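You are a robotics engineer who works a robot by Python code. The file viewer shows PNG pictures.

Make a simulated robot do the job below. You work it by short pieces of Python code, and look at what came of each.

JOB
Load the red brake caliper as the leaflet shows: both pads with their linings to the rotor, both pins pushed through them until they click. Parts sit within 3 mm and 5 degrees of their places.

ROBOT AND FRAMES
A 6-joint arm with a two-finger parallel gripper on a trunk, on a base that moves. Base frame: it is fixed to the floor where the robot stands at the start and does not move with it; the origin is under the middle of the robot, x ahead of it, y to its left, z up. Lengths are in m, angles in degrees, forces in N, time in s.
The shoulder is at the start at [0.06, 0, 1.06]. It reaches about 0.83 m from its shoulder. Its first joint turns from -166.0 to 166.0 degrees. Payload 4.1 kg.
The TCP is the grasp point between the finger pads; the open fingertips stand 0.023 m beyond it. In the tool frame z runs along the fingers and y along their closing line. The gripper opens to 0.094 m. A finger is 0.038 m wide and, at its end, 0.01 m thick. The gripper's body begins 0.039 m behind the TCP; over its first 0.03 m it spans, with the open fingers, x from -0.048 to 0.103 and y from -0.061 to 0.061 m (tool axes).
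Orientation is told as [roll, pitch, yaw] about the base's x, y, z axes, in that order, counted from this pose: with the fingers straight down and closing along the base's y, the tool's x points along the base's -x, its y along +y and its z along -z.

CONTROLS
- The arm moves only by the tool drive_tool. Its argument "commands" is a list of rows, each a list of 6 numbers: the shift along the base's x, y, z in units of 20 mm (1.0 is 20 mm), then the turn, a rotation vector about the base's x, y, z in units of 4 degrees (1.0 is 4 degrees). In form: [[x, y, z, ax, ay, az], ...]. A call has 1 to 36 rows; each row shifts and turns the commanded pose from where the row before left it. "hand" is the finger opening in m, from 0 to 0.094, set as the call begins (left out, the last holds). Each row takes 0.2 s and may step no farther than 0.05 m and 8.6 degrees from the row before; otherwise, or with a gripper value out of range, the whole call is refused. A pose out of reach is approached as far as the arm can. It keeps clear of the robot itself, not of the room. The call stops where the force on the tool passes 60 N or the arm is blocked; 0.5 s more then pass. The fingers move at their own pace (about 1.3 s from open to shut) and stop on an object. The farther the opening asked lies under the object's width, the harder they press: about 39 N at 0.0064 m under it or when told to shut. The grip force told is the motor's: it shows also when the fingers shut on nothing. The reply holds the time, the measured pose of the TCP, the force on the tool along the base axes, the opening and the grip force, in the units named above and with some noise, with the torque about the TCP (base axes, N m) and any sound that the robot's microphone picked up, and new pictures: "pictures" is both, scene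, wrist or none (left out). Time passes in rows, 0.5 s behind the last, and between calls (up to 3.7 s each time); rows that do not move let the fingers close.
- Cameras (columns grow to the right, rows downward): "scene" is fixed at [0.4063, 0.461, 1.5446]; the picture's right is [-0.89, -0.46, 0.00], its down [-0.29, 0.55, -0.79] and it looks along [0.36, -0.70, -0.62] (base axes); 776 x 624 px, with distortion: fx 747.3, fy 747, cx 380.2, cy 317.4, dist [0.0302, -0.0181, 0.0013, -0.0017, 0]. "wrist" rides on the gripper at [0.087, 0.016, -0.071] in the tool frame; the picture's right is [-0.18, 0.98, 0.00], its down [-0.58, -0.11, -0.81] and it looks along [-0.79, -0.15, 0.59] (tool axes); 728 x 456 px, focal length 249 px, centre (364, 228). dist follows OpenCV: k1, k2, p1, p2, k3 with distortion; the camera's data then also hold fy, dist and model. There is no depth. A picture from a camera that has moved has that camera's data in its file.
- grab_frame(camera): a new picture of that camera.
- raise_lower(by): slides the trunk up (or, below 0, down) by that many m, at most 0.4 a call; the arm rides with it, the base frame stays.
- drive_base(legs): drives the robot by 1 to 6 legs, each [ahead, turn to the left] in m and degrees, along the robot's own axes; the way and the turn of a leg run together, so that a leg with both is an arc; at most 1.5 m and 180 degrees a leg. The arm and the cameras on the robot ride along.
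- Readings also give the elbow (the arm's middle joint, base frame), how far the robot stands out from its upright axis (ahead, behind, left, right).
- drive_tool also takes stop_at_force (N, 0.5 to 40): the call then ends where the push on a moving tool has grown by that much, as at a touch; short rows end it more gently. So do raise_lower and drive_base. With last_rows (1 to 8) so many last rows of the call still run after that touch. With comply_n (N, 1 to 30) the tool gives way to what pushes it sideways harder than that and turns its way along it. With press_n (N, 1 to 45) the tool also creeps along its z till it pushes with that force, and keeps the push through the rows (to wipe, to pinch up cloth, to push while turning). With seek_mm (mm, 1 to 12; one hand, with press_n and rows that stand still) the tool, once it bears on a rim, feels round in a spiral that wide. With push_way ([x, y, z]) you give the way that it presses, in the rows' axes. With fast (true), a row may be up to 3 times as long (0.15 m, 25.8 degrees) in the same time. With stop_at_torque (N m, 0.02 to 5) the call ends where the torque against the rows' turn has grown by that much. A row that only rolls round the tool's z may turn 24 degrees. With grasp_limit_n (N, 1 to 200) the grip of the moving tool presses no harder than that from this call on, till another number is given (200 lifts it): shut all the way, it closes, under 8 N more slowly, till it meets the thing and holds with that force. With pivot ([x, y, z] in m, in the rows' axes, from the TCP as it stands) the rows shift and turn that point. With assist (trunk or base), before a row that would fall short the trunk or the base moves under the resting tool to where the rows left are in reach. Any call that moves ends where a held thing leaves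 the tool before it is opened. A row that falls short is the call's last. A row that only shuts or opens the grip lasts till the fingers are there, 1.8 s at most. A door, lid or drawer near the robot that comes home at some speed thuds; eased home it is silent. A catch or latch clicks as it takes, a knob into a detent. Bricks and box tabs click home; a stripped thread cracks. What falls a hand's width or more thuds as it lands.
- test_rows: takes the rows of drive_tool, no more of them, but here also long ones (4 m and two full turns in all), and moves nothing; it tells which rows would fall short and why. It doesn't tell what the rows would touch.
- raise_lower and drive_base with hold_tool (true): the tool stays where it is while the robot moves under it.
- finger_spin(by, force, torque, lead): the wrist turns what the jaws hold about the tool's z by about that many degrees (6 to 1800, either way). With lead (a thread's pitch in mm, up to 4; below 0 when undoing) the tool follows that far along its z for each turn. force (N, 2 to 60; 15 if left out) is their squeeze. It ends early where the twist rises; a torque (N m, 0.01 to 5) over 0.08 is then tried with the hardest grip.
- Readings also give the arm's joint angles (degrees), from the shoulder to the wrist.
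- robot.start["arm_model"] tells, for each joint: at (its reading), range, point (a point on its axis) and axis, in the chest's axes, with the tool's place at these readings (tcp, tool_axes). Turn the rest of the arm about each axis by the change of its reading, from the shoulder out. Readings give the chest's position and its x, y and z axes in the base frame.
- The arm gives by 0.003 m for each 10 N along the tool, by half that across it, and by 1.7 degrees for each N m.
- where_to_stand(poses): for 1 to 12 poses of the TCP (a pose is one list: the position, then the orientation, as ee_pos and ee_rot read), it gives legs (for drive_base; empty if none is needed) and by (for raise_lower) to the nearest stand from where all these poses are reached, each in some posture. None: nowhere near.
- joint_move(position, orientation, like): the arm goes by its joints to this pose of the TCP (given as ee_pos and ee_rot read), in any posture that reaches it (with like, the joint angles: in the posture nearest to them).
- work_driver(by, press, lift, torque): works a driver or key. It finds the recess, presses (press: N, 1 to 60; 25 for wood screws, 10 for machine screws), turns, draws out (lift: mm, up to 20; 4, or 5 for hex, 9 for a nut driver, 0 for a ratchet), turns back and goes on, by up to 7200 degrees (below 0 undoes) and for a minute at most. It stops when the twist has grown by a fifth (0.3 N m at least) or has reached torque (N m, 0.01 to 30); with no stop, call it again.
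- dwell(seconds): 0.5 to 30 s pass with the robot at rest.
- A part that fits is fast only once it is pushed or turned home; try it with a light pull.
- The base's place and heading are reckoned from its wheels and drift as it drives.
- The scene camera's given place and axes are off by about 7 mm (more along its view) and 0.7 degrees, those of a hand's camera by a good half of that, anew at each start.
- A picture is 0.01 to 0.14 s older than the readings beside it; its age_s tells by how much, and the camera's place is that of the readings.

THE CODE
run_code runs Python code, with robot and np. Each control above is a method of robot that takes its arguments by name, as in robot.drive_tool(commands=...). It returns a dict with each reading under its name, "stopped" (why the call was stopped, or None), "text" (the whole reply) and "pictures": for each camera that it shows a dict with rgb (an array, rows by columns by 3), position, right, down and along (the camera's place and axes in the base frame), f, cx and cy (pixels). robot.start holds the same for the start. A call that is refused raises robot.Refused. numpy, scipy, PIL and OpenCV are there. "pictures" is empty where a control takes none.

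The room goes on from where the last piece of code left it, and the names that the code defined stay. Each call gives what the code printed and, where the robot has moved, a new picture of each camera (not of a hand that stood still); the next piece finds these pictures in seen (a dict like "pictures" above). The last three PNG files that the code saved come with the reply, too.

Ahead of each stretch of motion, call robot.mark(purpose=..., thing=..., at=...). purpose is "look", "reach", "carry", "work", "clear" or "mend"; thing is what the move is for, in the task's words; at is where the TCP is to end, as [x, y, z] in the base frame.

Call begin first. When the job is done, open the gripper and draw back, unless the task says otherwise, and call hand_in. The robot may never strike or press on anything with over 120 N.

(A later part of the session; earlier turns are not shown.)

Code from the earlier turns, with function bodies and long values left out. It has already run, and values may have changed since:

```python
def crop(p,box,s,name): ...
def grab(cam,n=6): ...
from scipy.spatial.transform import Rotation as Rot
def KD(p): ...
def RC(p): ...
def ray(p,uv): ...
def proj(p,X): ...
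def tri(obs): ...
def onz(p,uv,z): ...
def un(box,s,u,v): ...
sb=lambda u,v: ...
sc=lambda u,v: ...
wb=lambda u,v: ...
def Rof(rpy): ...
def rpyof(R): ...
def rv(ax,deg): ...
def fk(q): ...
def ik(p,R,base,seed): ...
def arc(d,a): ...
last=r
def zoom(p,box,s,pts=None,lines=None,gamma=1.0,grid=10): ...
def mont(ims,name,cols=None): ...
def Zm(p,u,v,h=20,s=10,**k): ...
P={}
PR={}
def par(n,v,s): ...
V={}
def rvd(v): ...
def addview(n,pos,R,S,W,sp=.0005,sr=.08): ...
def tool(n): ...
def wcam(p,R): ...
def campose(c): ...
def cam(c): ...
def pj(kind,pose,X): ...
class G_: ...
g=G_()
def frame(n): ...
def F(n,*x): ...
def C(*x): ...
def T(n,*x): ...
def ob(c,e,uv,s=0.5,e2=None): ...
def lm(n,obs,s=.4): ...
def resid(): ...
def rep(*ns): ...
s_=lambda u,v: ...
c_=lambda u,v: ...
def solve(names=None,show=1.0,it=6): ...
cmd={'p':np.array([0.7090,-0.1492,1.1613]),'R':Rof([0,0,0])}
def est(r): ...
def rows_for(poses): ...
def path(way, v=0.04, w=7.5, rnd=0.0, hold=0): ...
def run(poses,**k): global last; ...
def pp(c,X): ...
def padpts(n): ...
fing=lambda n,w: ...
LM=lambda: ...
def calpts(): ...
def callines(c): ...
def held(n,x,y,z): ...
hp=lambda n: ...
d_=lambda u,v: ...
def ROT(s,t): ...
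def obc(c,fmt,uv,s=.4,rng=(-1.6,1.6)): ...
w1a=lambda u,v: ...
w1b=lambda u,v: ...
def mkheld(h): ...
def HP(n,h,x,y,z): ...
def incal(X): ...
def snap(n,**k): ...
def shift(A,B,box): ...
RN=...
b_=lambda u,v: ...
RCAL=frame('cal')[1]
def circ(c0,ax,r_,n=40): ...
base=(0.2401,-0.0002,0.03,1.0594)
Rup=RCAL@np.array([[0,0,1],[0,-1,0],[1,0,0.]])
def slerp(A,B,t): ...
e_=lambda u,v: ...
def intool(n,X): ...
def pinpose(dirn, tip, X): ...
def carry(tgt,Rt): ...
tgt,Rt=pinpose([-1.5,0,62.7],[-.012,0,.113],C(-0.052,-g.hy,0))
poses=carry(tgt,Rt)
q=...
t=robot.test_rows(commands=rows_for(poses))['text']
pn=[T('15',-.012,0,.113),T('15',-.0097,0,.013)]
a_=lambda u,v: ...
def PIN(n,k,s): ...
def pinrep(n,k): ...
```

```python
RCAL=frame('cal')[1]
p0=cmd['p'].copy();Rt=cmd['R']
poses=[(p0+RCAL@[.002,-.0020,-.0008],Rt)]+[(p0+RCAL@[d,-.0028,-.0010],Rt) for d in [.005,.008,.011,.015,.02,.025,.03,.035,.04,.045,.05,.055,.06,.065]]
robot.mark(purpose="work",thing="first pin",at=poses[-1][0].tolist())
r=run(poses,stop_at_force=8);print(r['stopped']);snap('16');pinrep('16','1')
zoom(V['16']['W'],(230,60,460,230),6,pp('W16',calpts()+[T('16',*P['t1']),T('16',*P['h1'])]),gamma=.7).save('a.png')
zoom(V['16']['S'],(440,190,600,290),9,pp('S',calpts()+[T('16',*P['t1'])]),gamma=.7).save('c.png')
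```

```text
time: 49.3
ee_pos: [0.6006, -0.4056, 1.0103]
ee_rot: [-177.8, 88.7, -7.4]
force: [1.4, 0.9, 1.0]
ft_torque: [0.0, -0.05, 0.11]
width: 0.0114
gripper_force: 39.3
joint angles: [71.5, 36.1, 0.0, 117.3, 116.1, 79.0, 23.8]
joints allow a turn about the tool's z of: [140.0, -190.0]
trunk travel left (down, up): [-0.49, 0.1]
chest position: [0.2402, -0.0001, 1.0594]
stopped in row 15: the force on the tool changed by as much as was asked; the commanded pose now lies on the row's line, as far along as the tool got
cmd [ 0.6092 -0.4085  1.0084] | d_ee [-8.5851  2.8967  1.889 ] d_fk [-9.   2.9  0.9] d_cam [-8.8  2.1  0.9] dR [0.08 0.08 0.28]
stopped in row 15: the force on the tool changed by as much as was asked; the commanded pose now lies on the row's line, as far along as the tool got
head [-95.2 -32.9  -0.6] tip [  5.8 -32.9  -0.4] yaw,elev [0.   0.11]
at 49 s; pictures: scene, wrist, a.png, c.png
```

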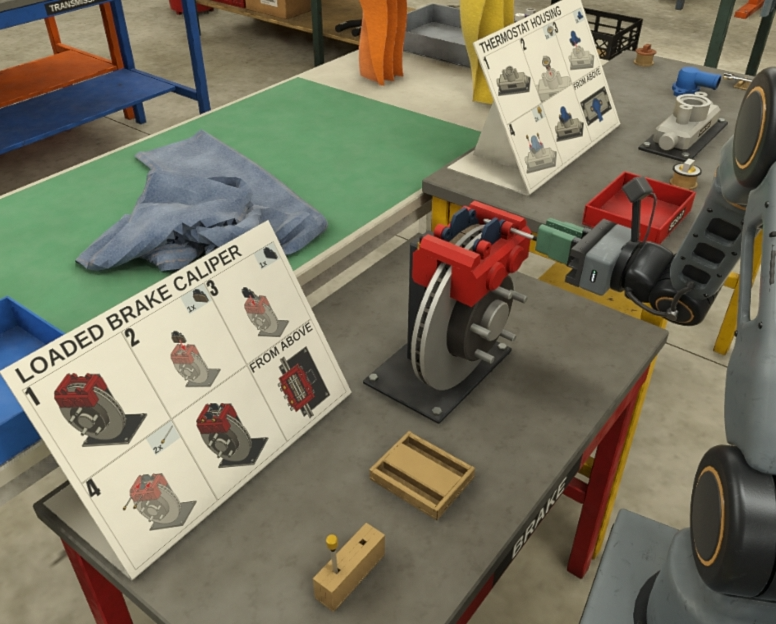

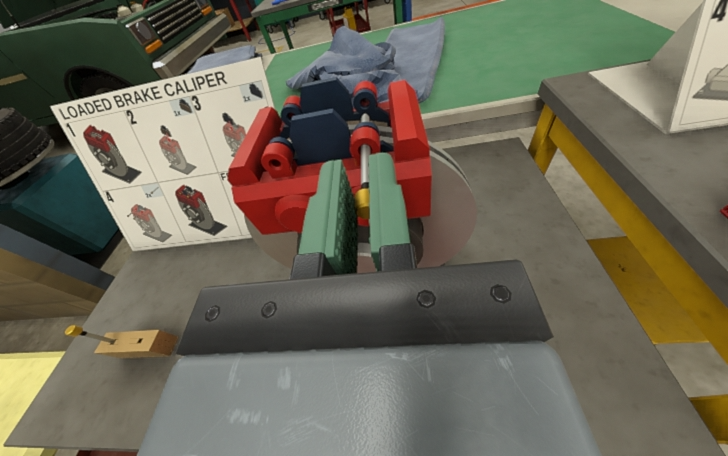

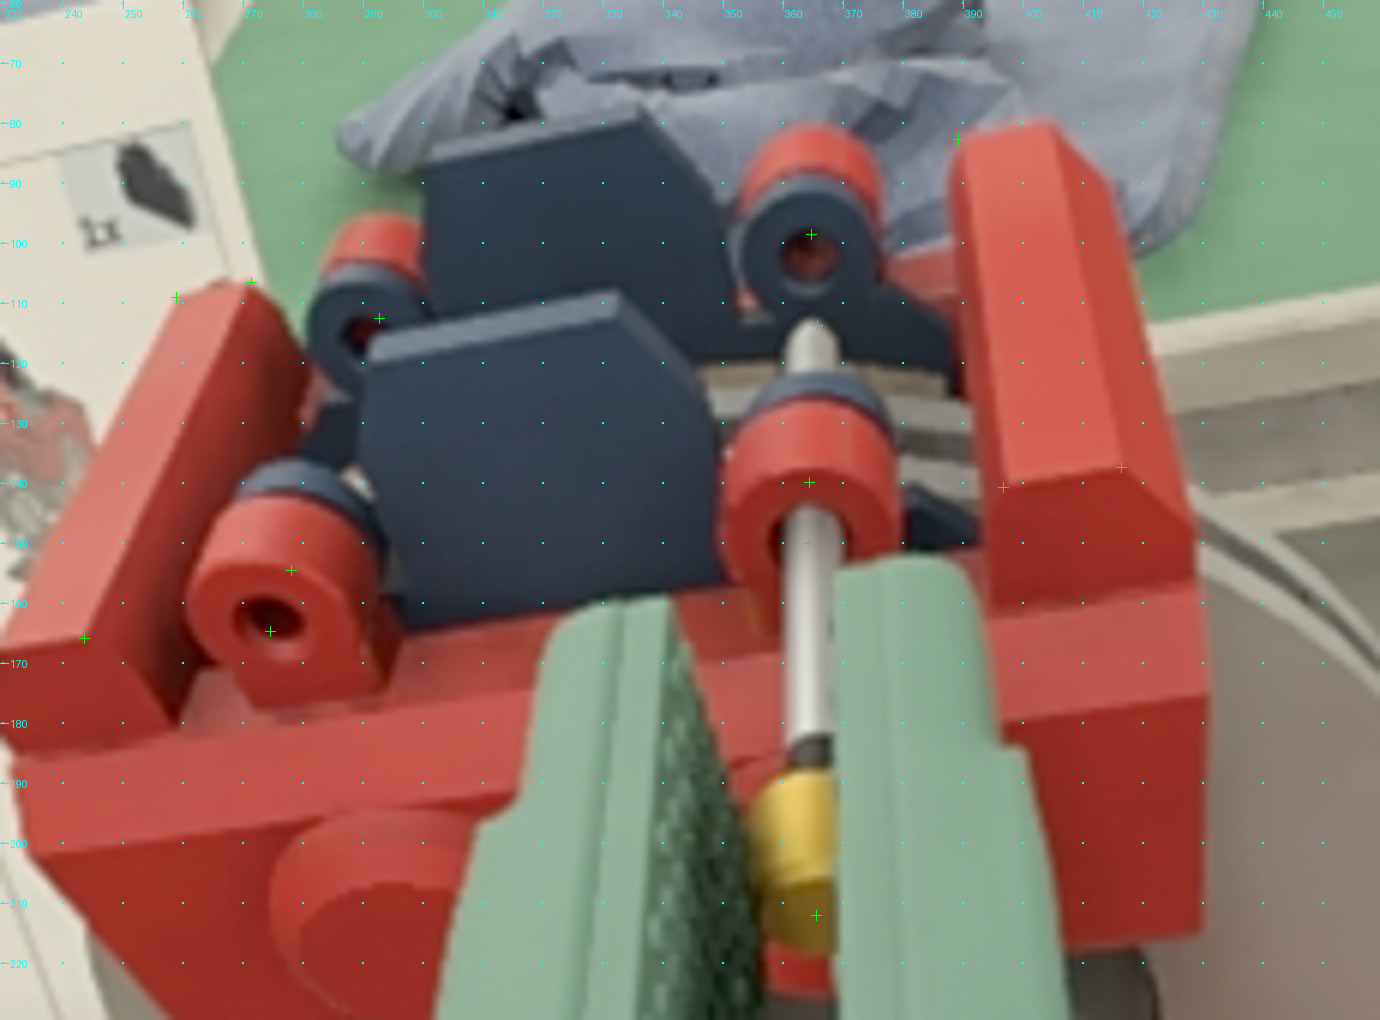

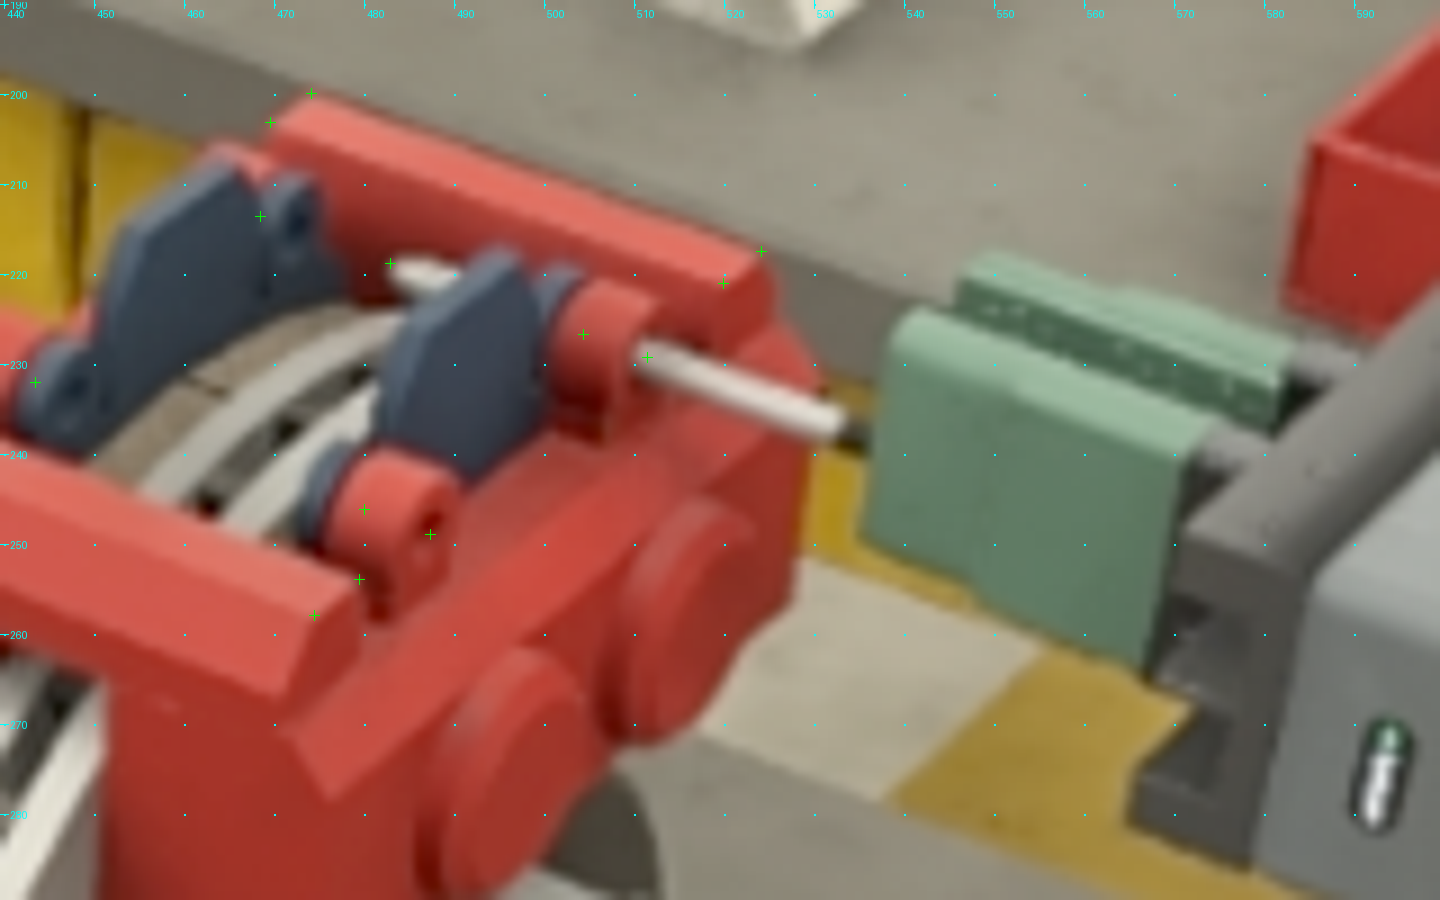

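```python
cmd['p']=cmd['p']-RCAL[:,0]*0.0088
p0=cmd['p'].copy()
poses=[(p0+RCAL@[d,.0007,.0004],Rt) for d in [.004,.009,.014,.018,.022,.026,.030,.033,.036,.038,.040,.042,.044,.046,.048,.050]]
robot.mark(purpose="work",thing="first pin",at=(p0+RCAL@[.042,.0007,.0004]).tolist())
r=run(poses,stop_at_force=25);print(r['stopped']);snap('17');pinrep('17','1')
def showpin(n,k):
    zoom(V[n]['W'],(250,80,480,250),6,pp('W'+n,calpts()+[T(n,*P['t'+k]),T(n,*P['h'+k])]),gamma=.7).save('a.png')
    zoom(V[n]['S'],(420,190,580,290),9,pp('S',[T(n,*P['t'+k])]),gamma=.7).save('c.png')
showpin('17','1')
```

```text
time: 52.7
ee_pos: [0.6427, -0.4118, 1.0104]
ee_rot: [-173.9, 88.8, -3.4]
force: [-13.5, 7.9, 0.2]
ft_torque: [0.05, 0.07, 0.12]
width: 0.0114
gripper_force: 39.0
joint angles: [66.1, 38.5, 0.0, 112.2, 120.5, 75.3, 25.1]
joints allow a turn about the tool's z of: [140.0, -190.0]
trunk travel left (down, up): [-0.49, 0.1]
chest position: [0.2389, 0.0009, 1.0602]
heard: snap
cmd [ 0.6499 -0.4149  1.0088] | d_ee [-7.1917  3.0926  1.589 ] d_fk [-5.7  2.1 -0.4] d_cam [-8.7  1.4 -0.2] dR [0.2  0.23 0.31]
None
head [-51.6 -32.3  -1.3] tip [ 49.4 -32.3  -1.4] yaw,elev [ 0.   -0.06]
at 53 s; pictures: scene, wrist, a.png, c.png
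```

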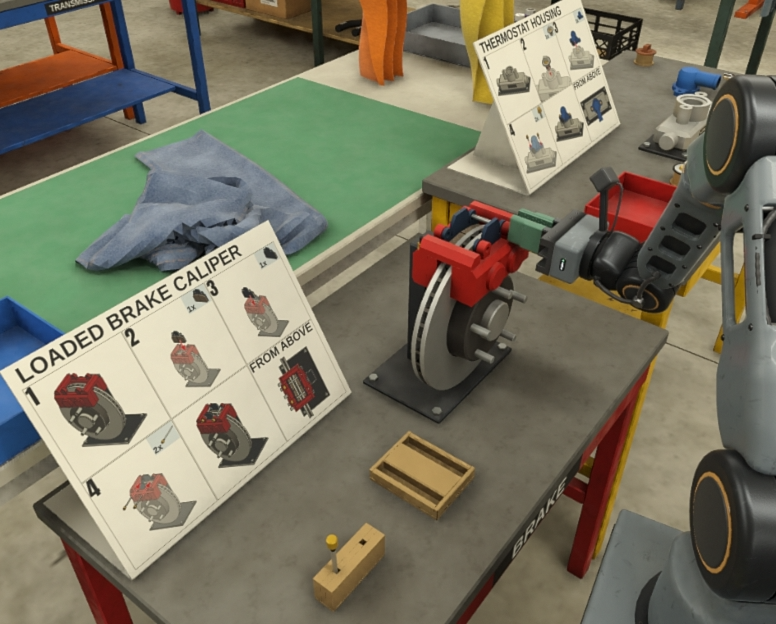

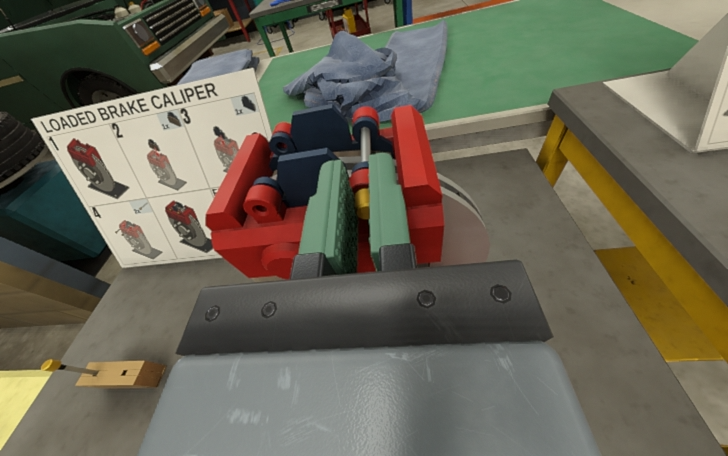

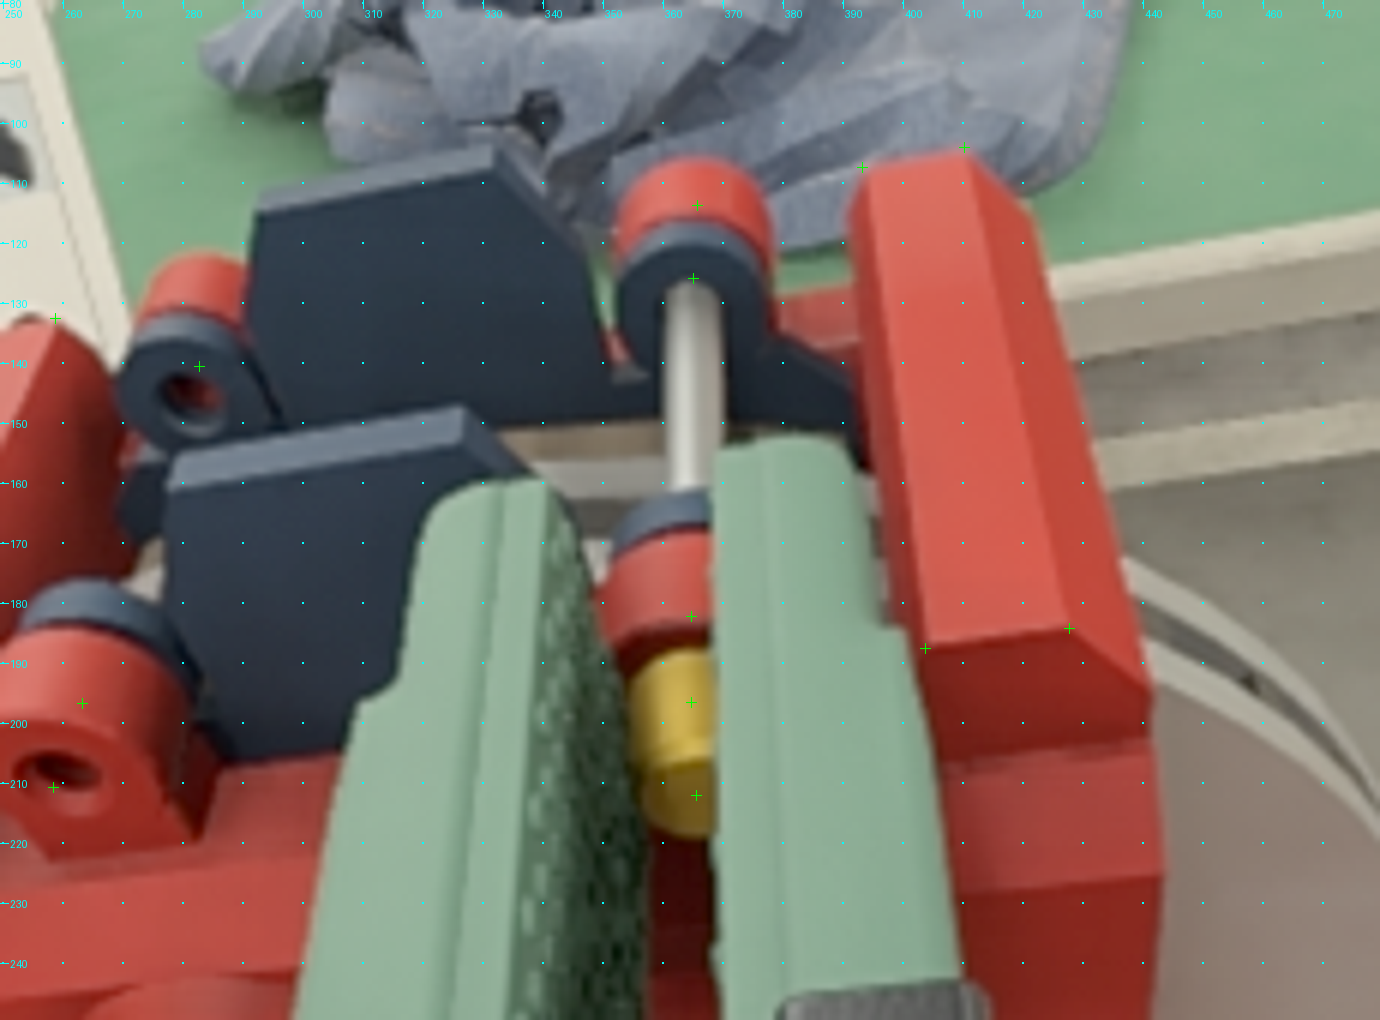

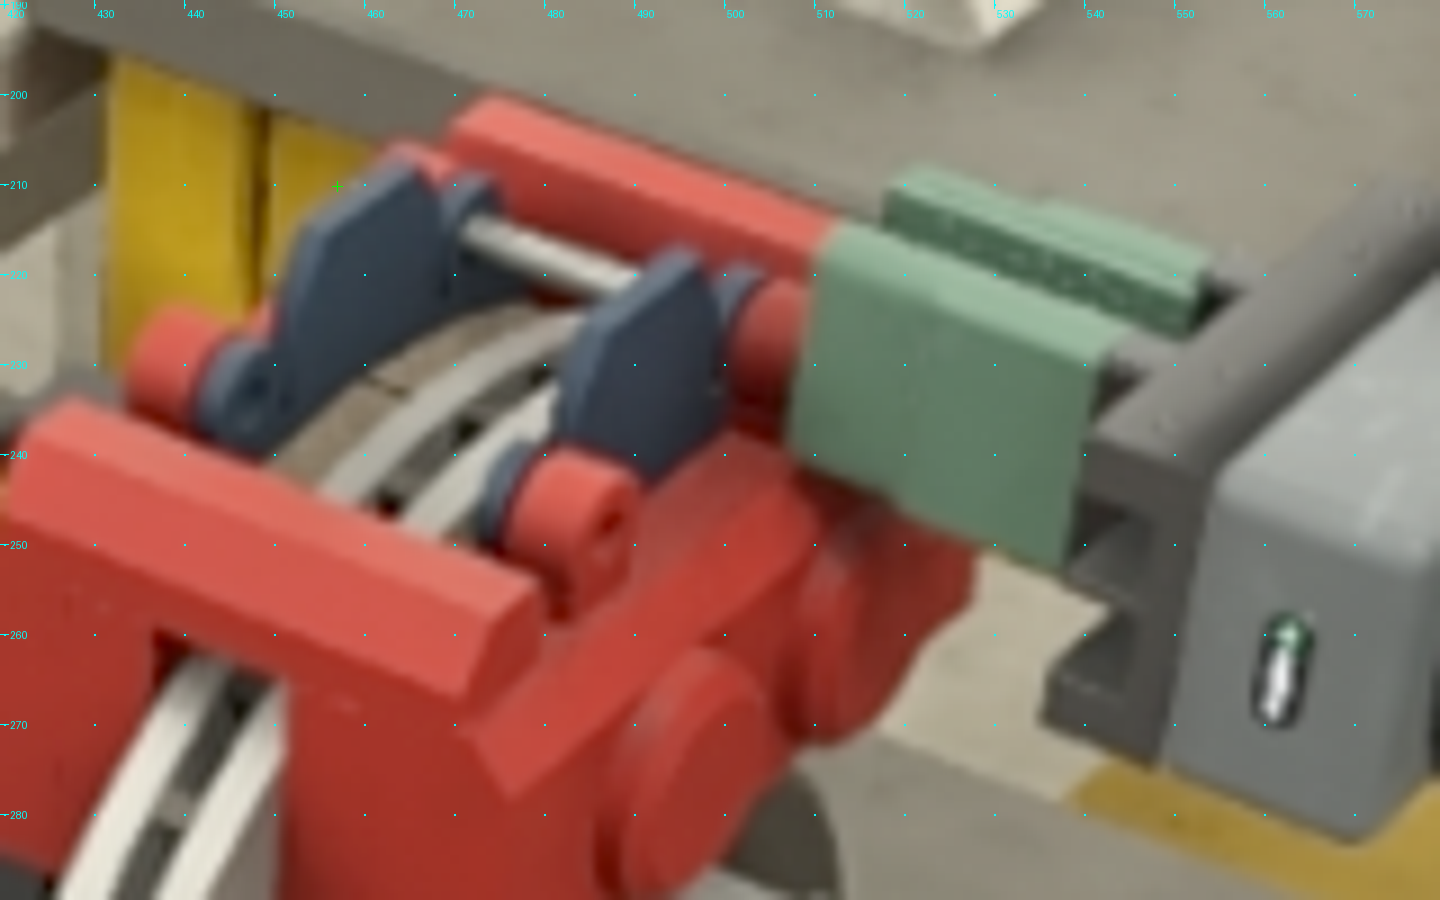

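```python
def est(r):
    A=np.array(r['chest axes']).T;u,s,v=np.linalg.svd(A);A=u@v
    p,R=fk(np.array(r['joint angles']));return A@p+np.array(r['chest position']),A@R
print(last['chest axes'],incal(est(last)[0]))
p0=cmd['p'].copy()
poses=[(p0+RCAL@[-d,.0008,0],Rt) for d in [.004,.007,.009,.0105,.0105,.0105,.0105]]
robot.mark(purpose="work",thing="first pin",at=poses[-1][0].tolist())
r=run(poses);snap('18');pinrep('18','1')
print(shift(V['17']['W'],V['18']['W'],(245,170,300,225)),shift(V['17']['W'],V['18']['W'],(354,186,372,222)))
showpin('18','1')
```

```text
[[1.0, -0.0009, 0.0014], [0.0009, 1.0, -0.0006], [-0.0014, 0.0006, 1.0]] [-66.5 -32.6   9.8]
time: 54.2
ee_pos: [0.6427, -0.4116, 1.0102]
ee_rot: [177.8, 88.7, -12.0]
force: [8.1, -1.3, 0.1]
mean force: [7.75, -1.25, 0.22]
ft_torque: [-0.05, -0.06, -0.04]
width: 0.0114
gripper_force: 38.8
joint angles: [66.4, 38.2, 0.0, 112.7, 120.6, 75.7, 24.7]
joints allow a turn about the tool's z of: [140.0, -190.0]
trunk travel left (down, up): [-0.49, 0.1]
chest position: [0.2404, -0.0005, 1.0588]
cmd [ 0.6397 -0.4123  1.0088] | d_ee [3.0143 0.6987 1.389 ] d_fk [ 1.9 -0.5  0. ] d_cam [ 3.  -1.2  0.3] dR [-0.04  0.07  0.1 ]
head [-53.  -32.6  -1. ] tip [ 48.  -32.9  -0.7] yaw,elev [-0.17  0.17]
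[-0.0456 -0.2772] [0.0131 0.0174]
at 54 s; pictures: scene, wrist, a.png, c.png
```

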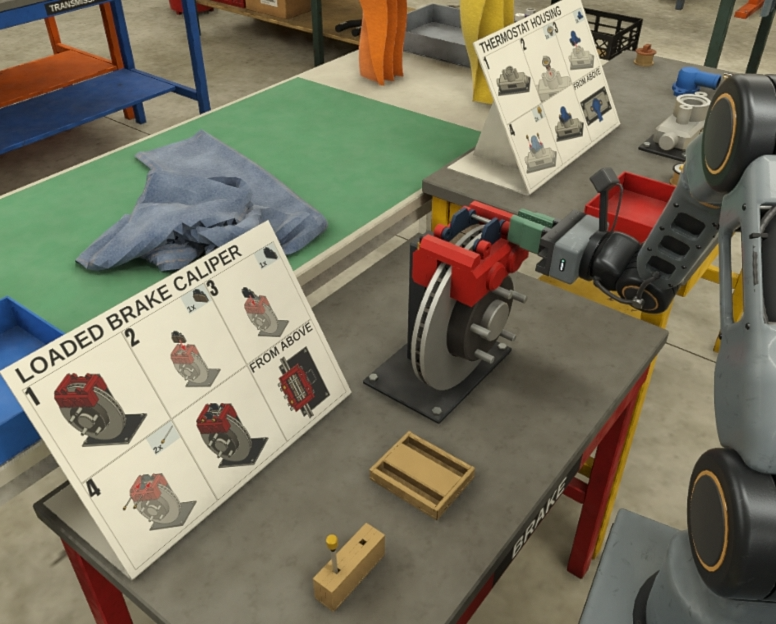

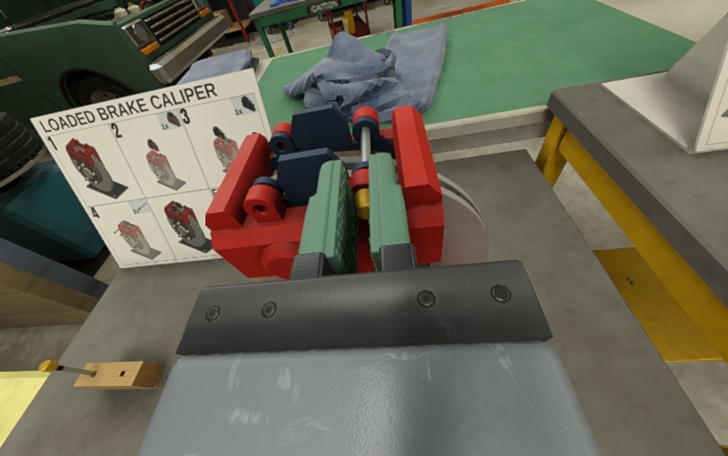

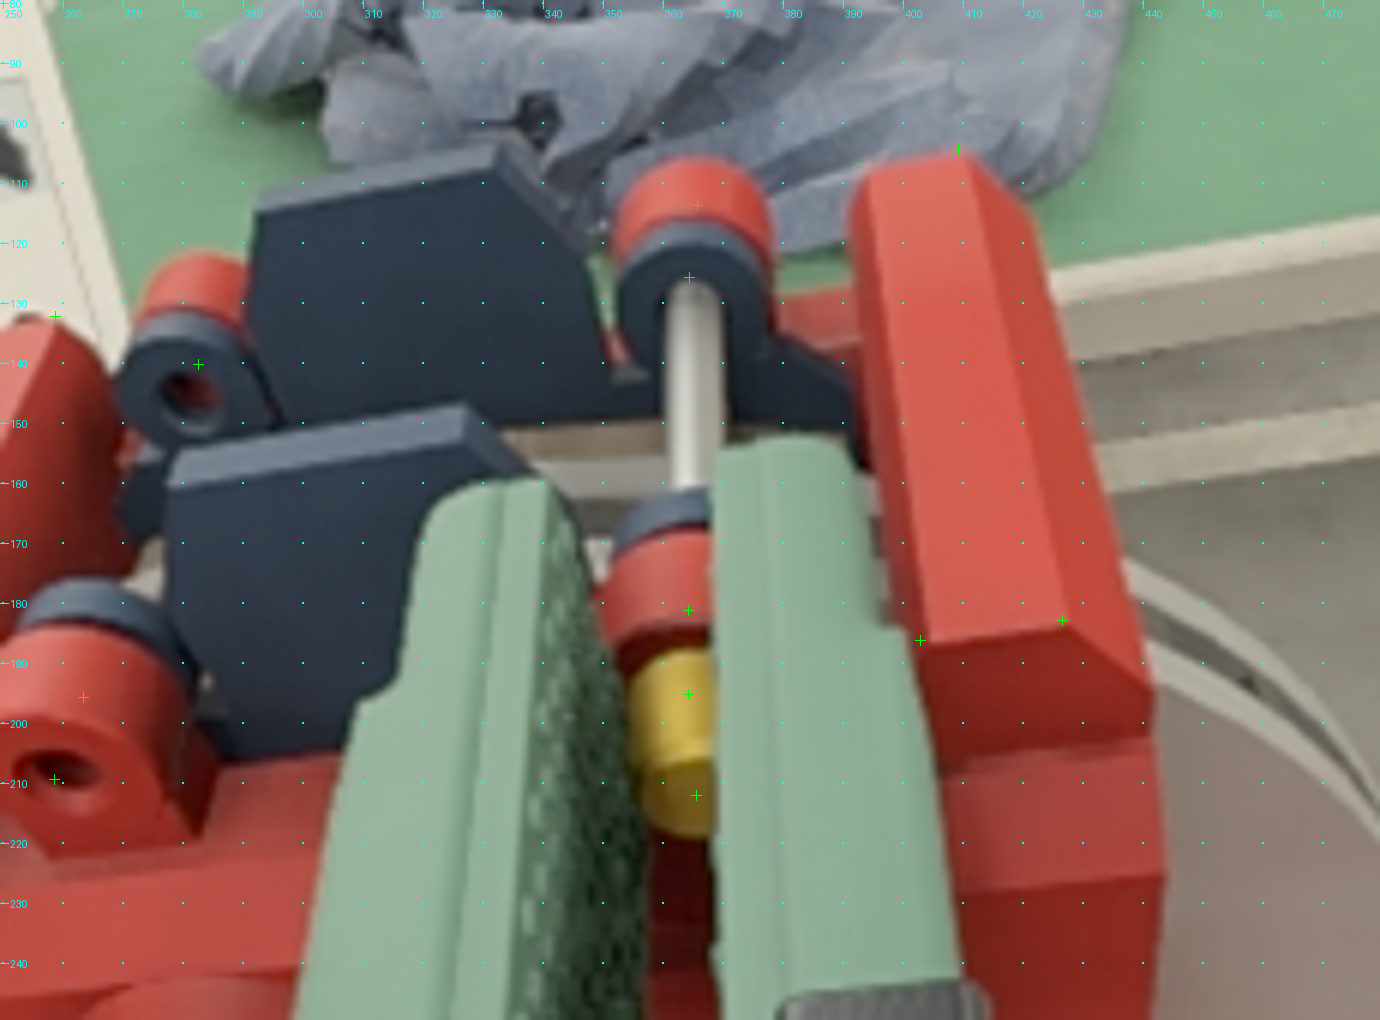

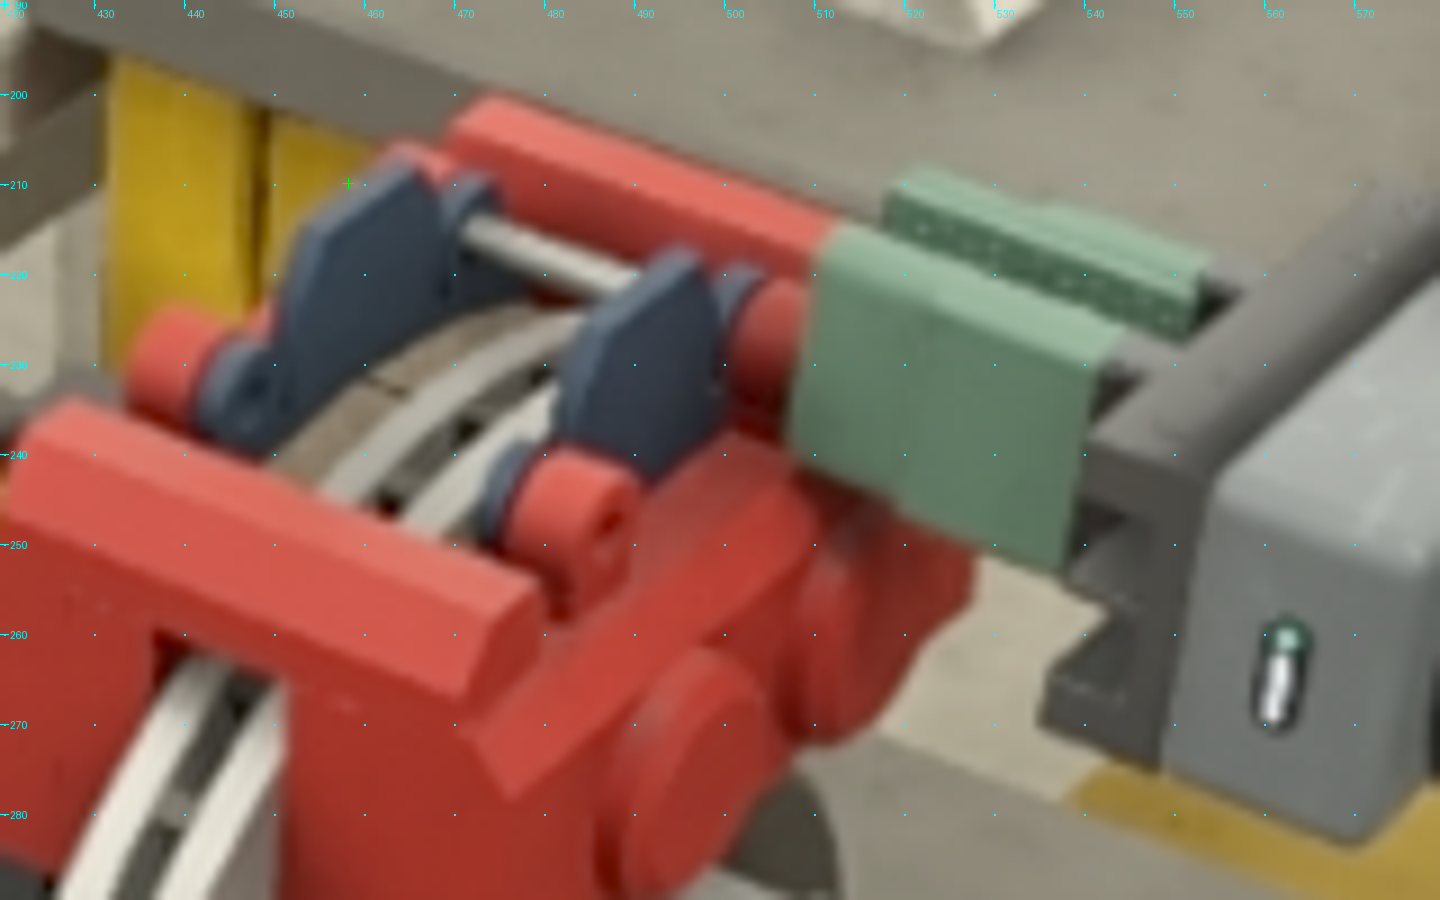

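```python
robot.mark(purpose="clear",thing="first pin",at=(cmd['p']+RCAL@[-.04,0,0]).tolist())
run([(cmd['p'],cmd['R'])],hand=0.025);snap('19')
tgt=np.array([0.7000,0.0436,0.8368]);p0=cmd['p'].copy()
poses=path([(p0+RCAL@[-.04,0,.003],Rt),(C(-0.135,0.21,0.0),slerp(Rt,RN,.5)),(tgt+[0,0,.05],RN),(tgt,RN)],v=0.035,rnd=0.6,hold=1)
t=robot.test_rows(commands=rows_for(poses))['text'];print(len(poses),t)
if t.startswith('every'):
    robot.mark(purpose="reach",thing="second pin",at=tgt.tolist())
    run(poses);snap('20')
    for k in ('pin2','hole2'): print(k,intool('20',P[k]))
    zoom(V['20']['W'],(300,110,430,250),7,pp('W20',[P[n] for n in('pin2','hole1','hole2')]),gamma=.7).save('b.png')
zoom(V['19']['W'],(300,100,430,240),7,gamma=.7).save('a.png')
```

```text
time: 55.9
ee_pos: [0.643, -0.4117, 1.0105]
ee_rot: [-176.3, 88.9, -5.7]
force: [-0.2, 0.0, -0.6]
mean force: [-0.04, 0.39, 0.3]
ft_torque: [-0.02, -0.03, -0.01]
width: 0.0253
gripper_force: 0.0
joint angles: [66.2, 38.2, 0.0, 112.4, 120.3, 75.4, 25.1]
joints allow a turn about the tool's z of: [140.0, -190.0]
trunk travel left (down, up): [-0.49, 0.1]
chest position: [0.2398, -0.0005, 1.0588]
cmd [ 0.6397 -0.4123  1.0088] | d_ee [3.3143 0.5987 1.689 ] d_fk [ 3.1 -0.4  0.7] d_cam [ 2.6 -0.7 -0.6] dR [0.07 0.29 0.41]
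22 every row is in reach
time: 60.5
ee_pos: [0.7003, 0.0445, 0.837]
ee_rot: [-0.3, 0.1, -99.9]
force: [0.6, 0.0, 0.5]
ft_torque: [-0.01, 0.0, 0.06]
width: 0.0253
gripper_force: 0.0
joint angles: [-6.3, 35.5, 0.0, 115.9, 0.2, 28.9, 105.9]
joints allow a turn about the tool's z of: [60.0, -280.0]
trunk travel left (down, up): [-0.49, 0.1]
chest position: [0.2398, -0.0004, 1.0588]
cmd [0.7    0.0436 0.8368] | d_ee [0.3 0.9 0.2] d_fk [ 0.1  0.1 -0.2] d_cam [0.5 1.2 0.5] dR [0.07 0.3  0.16]
pin2 [-10.4   1.   13.7]
hole2 [-11.9  -0.7  75.8]
at 61 s; pictures: scene, wrist, b.png, a.png
```

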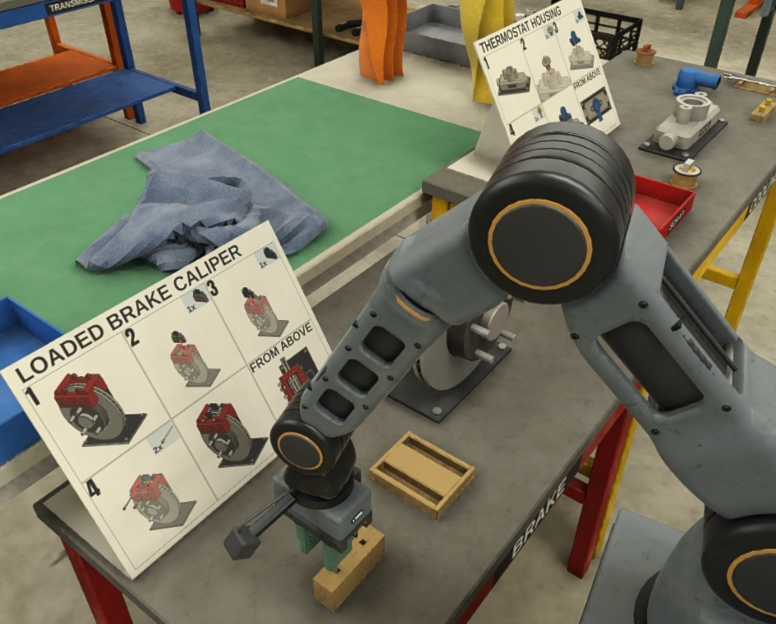

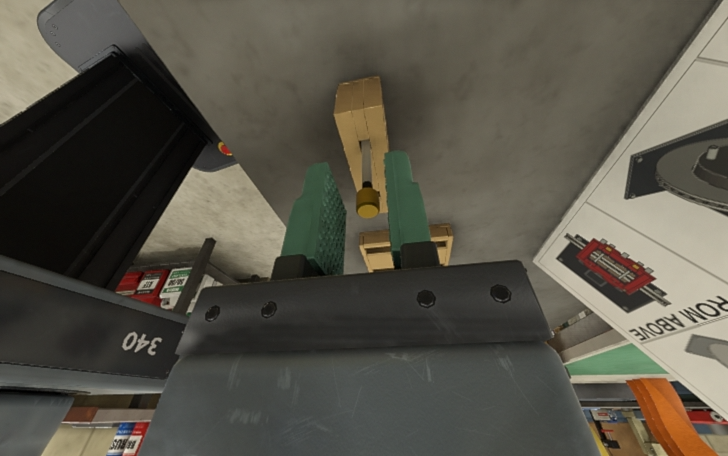

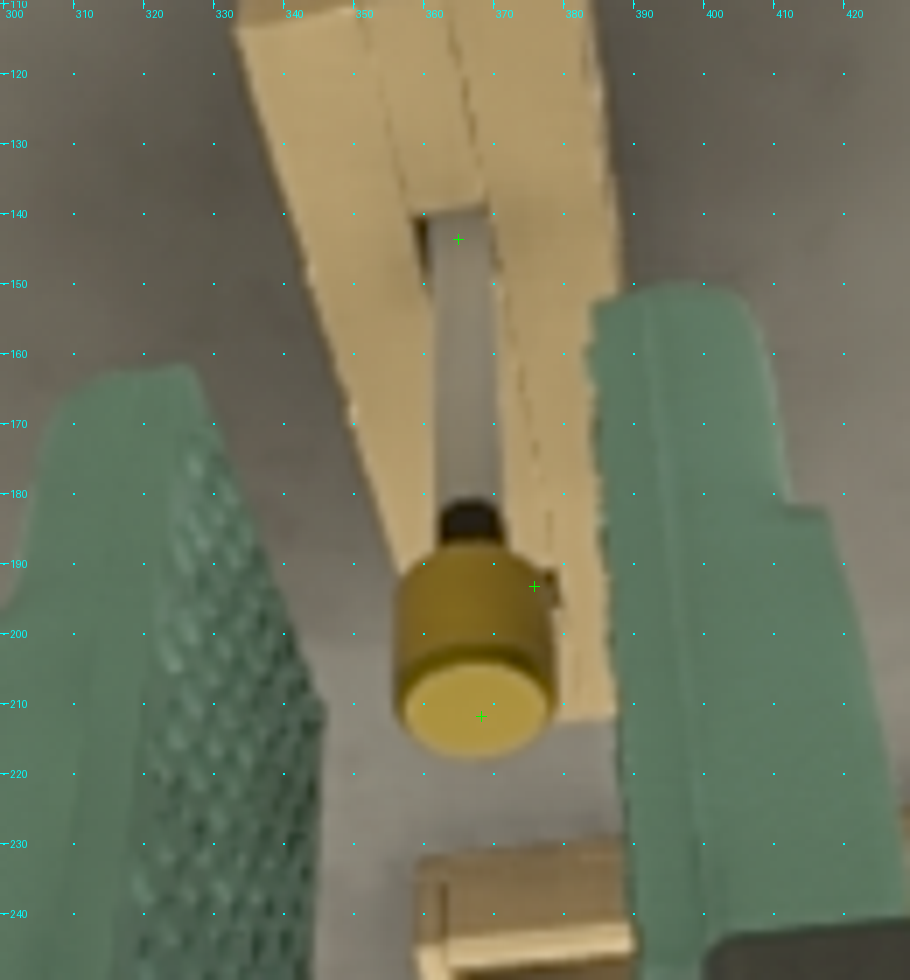

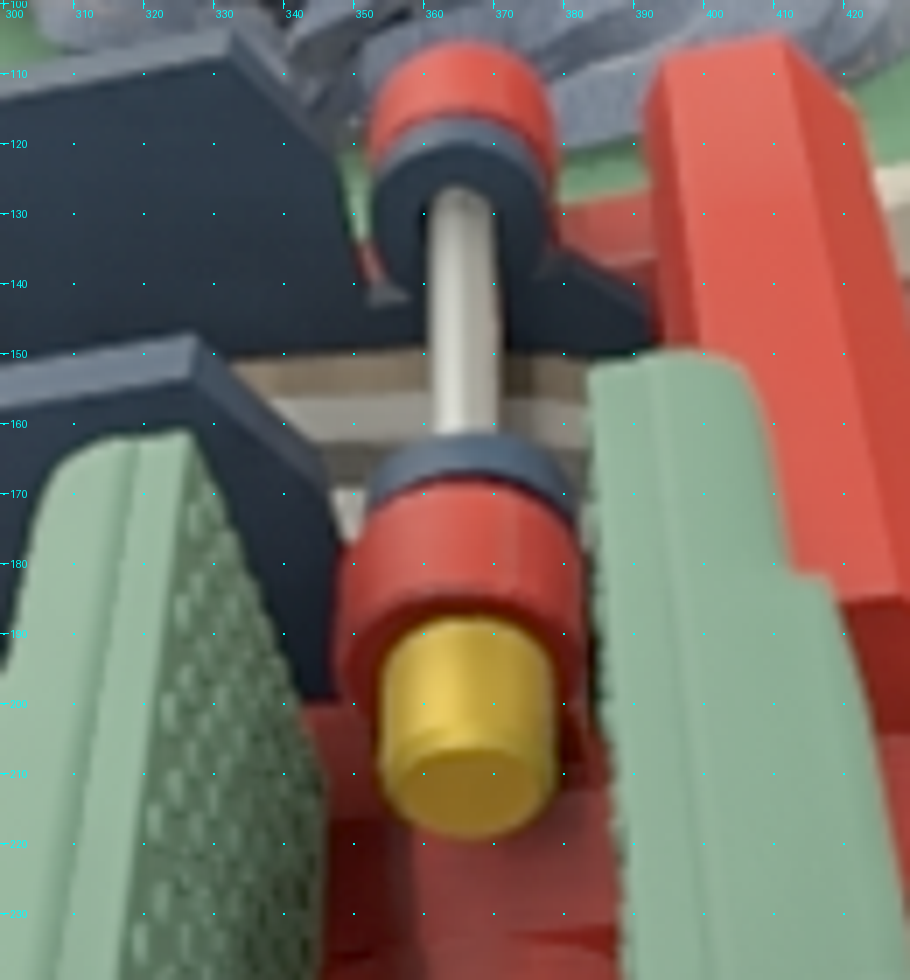

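```python
tgt,Rt=pinpose([-1.35,0.3,62.7],[-.0122,0,.1147],C(-0.052,g.hy,0))
Rt=rvd([-.07,-.2,-.12])@Rt
poses=carry(tgt,Rt);q=np.array(last['joint angles']);mx=0
for p,R in poses:
    q,e=ik(p,R,base,q);mx=max(mx,q[3])
print(mx,[incal(p+R@[-.012,0,.115]) for p,R in poses[-8:-2]])
t=robot.test_rows(commands=rows_for(poses))['text'];print(len(poses),t)
if t.startswith('every'):
    run([(cmd['p'],cmd['R'])],hand=0.0)
    if 0.009<last['width']<0.014:
        robot.mark(purpose="carry",thing="second pin",at=tgt.tolist())
        run(poses);snap('21')
        pn=[T('21',*P['t1']),T('21',*P['h1'])]
        zoom(V['21']['W'],(315,30,500,150),8,pp('W21',calpts()+pn),gamma=.7).save('a.png')
        mont([zoom(V['21']['W'],(345,85,395,150),16,gamma=.7),zoom(V['21']['W'],(345,155,395,220),16,gamma=.7)],'b.png')
        zoom(V['21']['S'],(470,230,600,310),12,pp('S',calpts()+pn+fing('21',.0114)),gamma=.7).save('c.png')
```

```text
143.55672416397636 [array([-65.3, 136.1, -19.2]), array([-64.6, 113.1, -10.4]), array([-65. ,  89.1,  -1.7]), array([-65.7,  64.2,   6. ]), array([-60.5,  43.1,   6.1]), array([-51.7,  31.8,   0.6])]
25 every row is in reach
time: 61.5
ee_pos: [0.7003, 0.0445, 0.8369]
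ee_rot: [-0.3, 0.1, -99.9]
force: [-0.3, 0.1, 0.0]
mean force: [-0.07, -0.06, 0.12]
ft_torque: [0.02, -0.01, -0.02]
width: 0.0115
gripper_force: 39.2
joint angles: [-6.3, 35.5, 0.0, 115.9, 0.2, 28.9, 106.0]
joints allow a turn about the tool's z of: [60.0, -280.0]
trunk travel left (down, up): [-0.49, 0.1]
chest position: [0.2399, -0.0004, 1.0588]
cmd [0.7    0.0436 0.8368] | d_ee [0.3 0.9 0.1] d_fk [ 0.2  0.1 -0.2] d_cam [0.5 1.2 0.4] dR [0.07 0.29 0.12]
time: 66.6
ee_pos: [0.5544, -0.3309, 1.0097]
ee_rot: [173.6, 88.7, -16.1]
force: [0.6, 0.3, -0.3]
mean force: [0.81, -0.63, -0.38]
ft_torque: [0.0, 0.0, 0.02]
width: 0.0115
gripper_force: 39.5
joint angles: [75.1, 28.3, 0.0, 134.9, 114.0, 84.4, 15.2]
joints allow a turn about the tool's z of: [150.0, -180.0]
trunk travel left (down, up): [-0.49, 0.1]
chest position: [0.2397, -0.0004, 1.0588]
cmd [ 0.5549 -0.3317  1.01  ] | d_ee [-0.4795  0.8289 -0.2839] d_fk [-0.8  0.1 -1.3] d_cam [-1.  -0.6 -1.7] dR [-0.07  0.14  0.04]
at 67 s; pictures: scene, wrist, a.png, b.png, c.png
```

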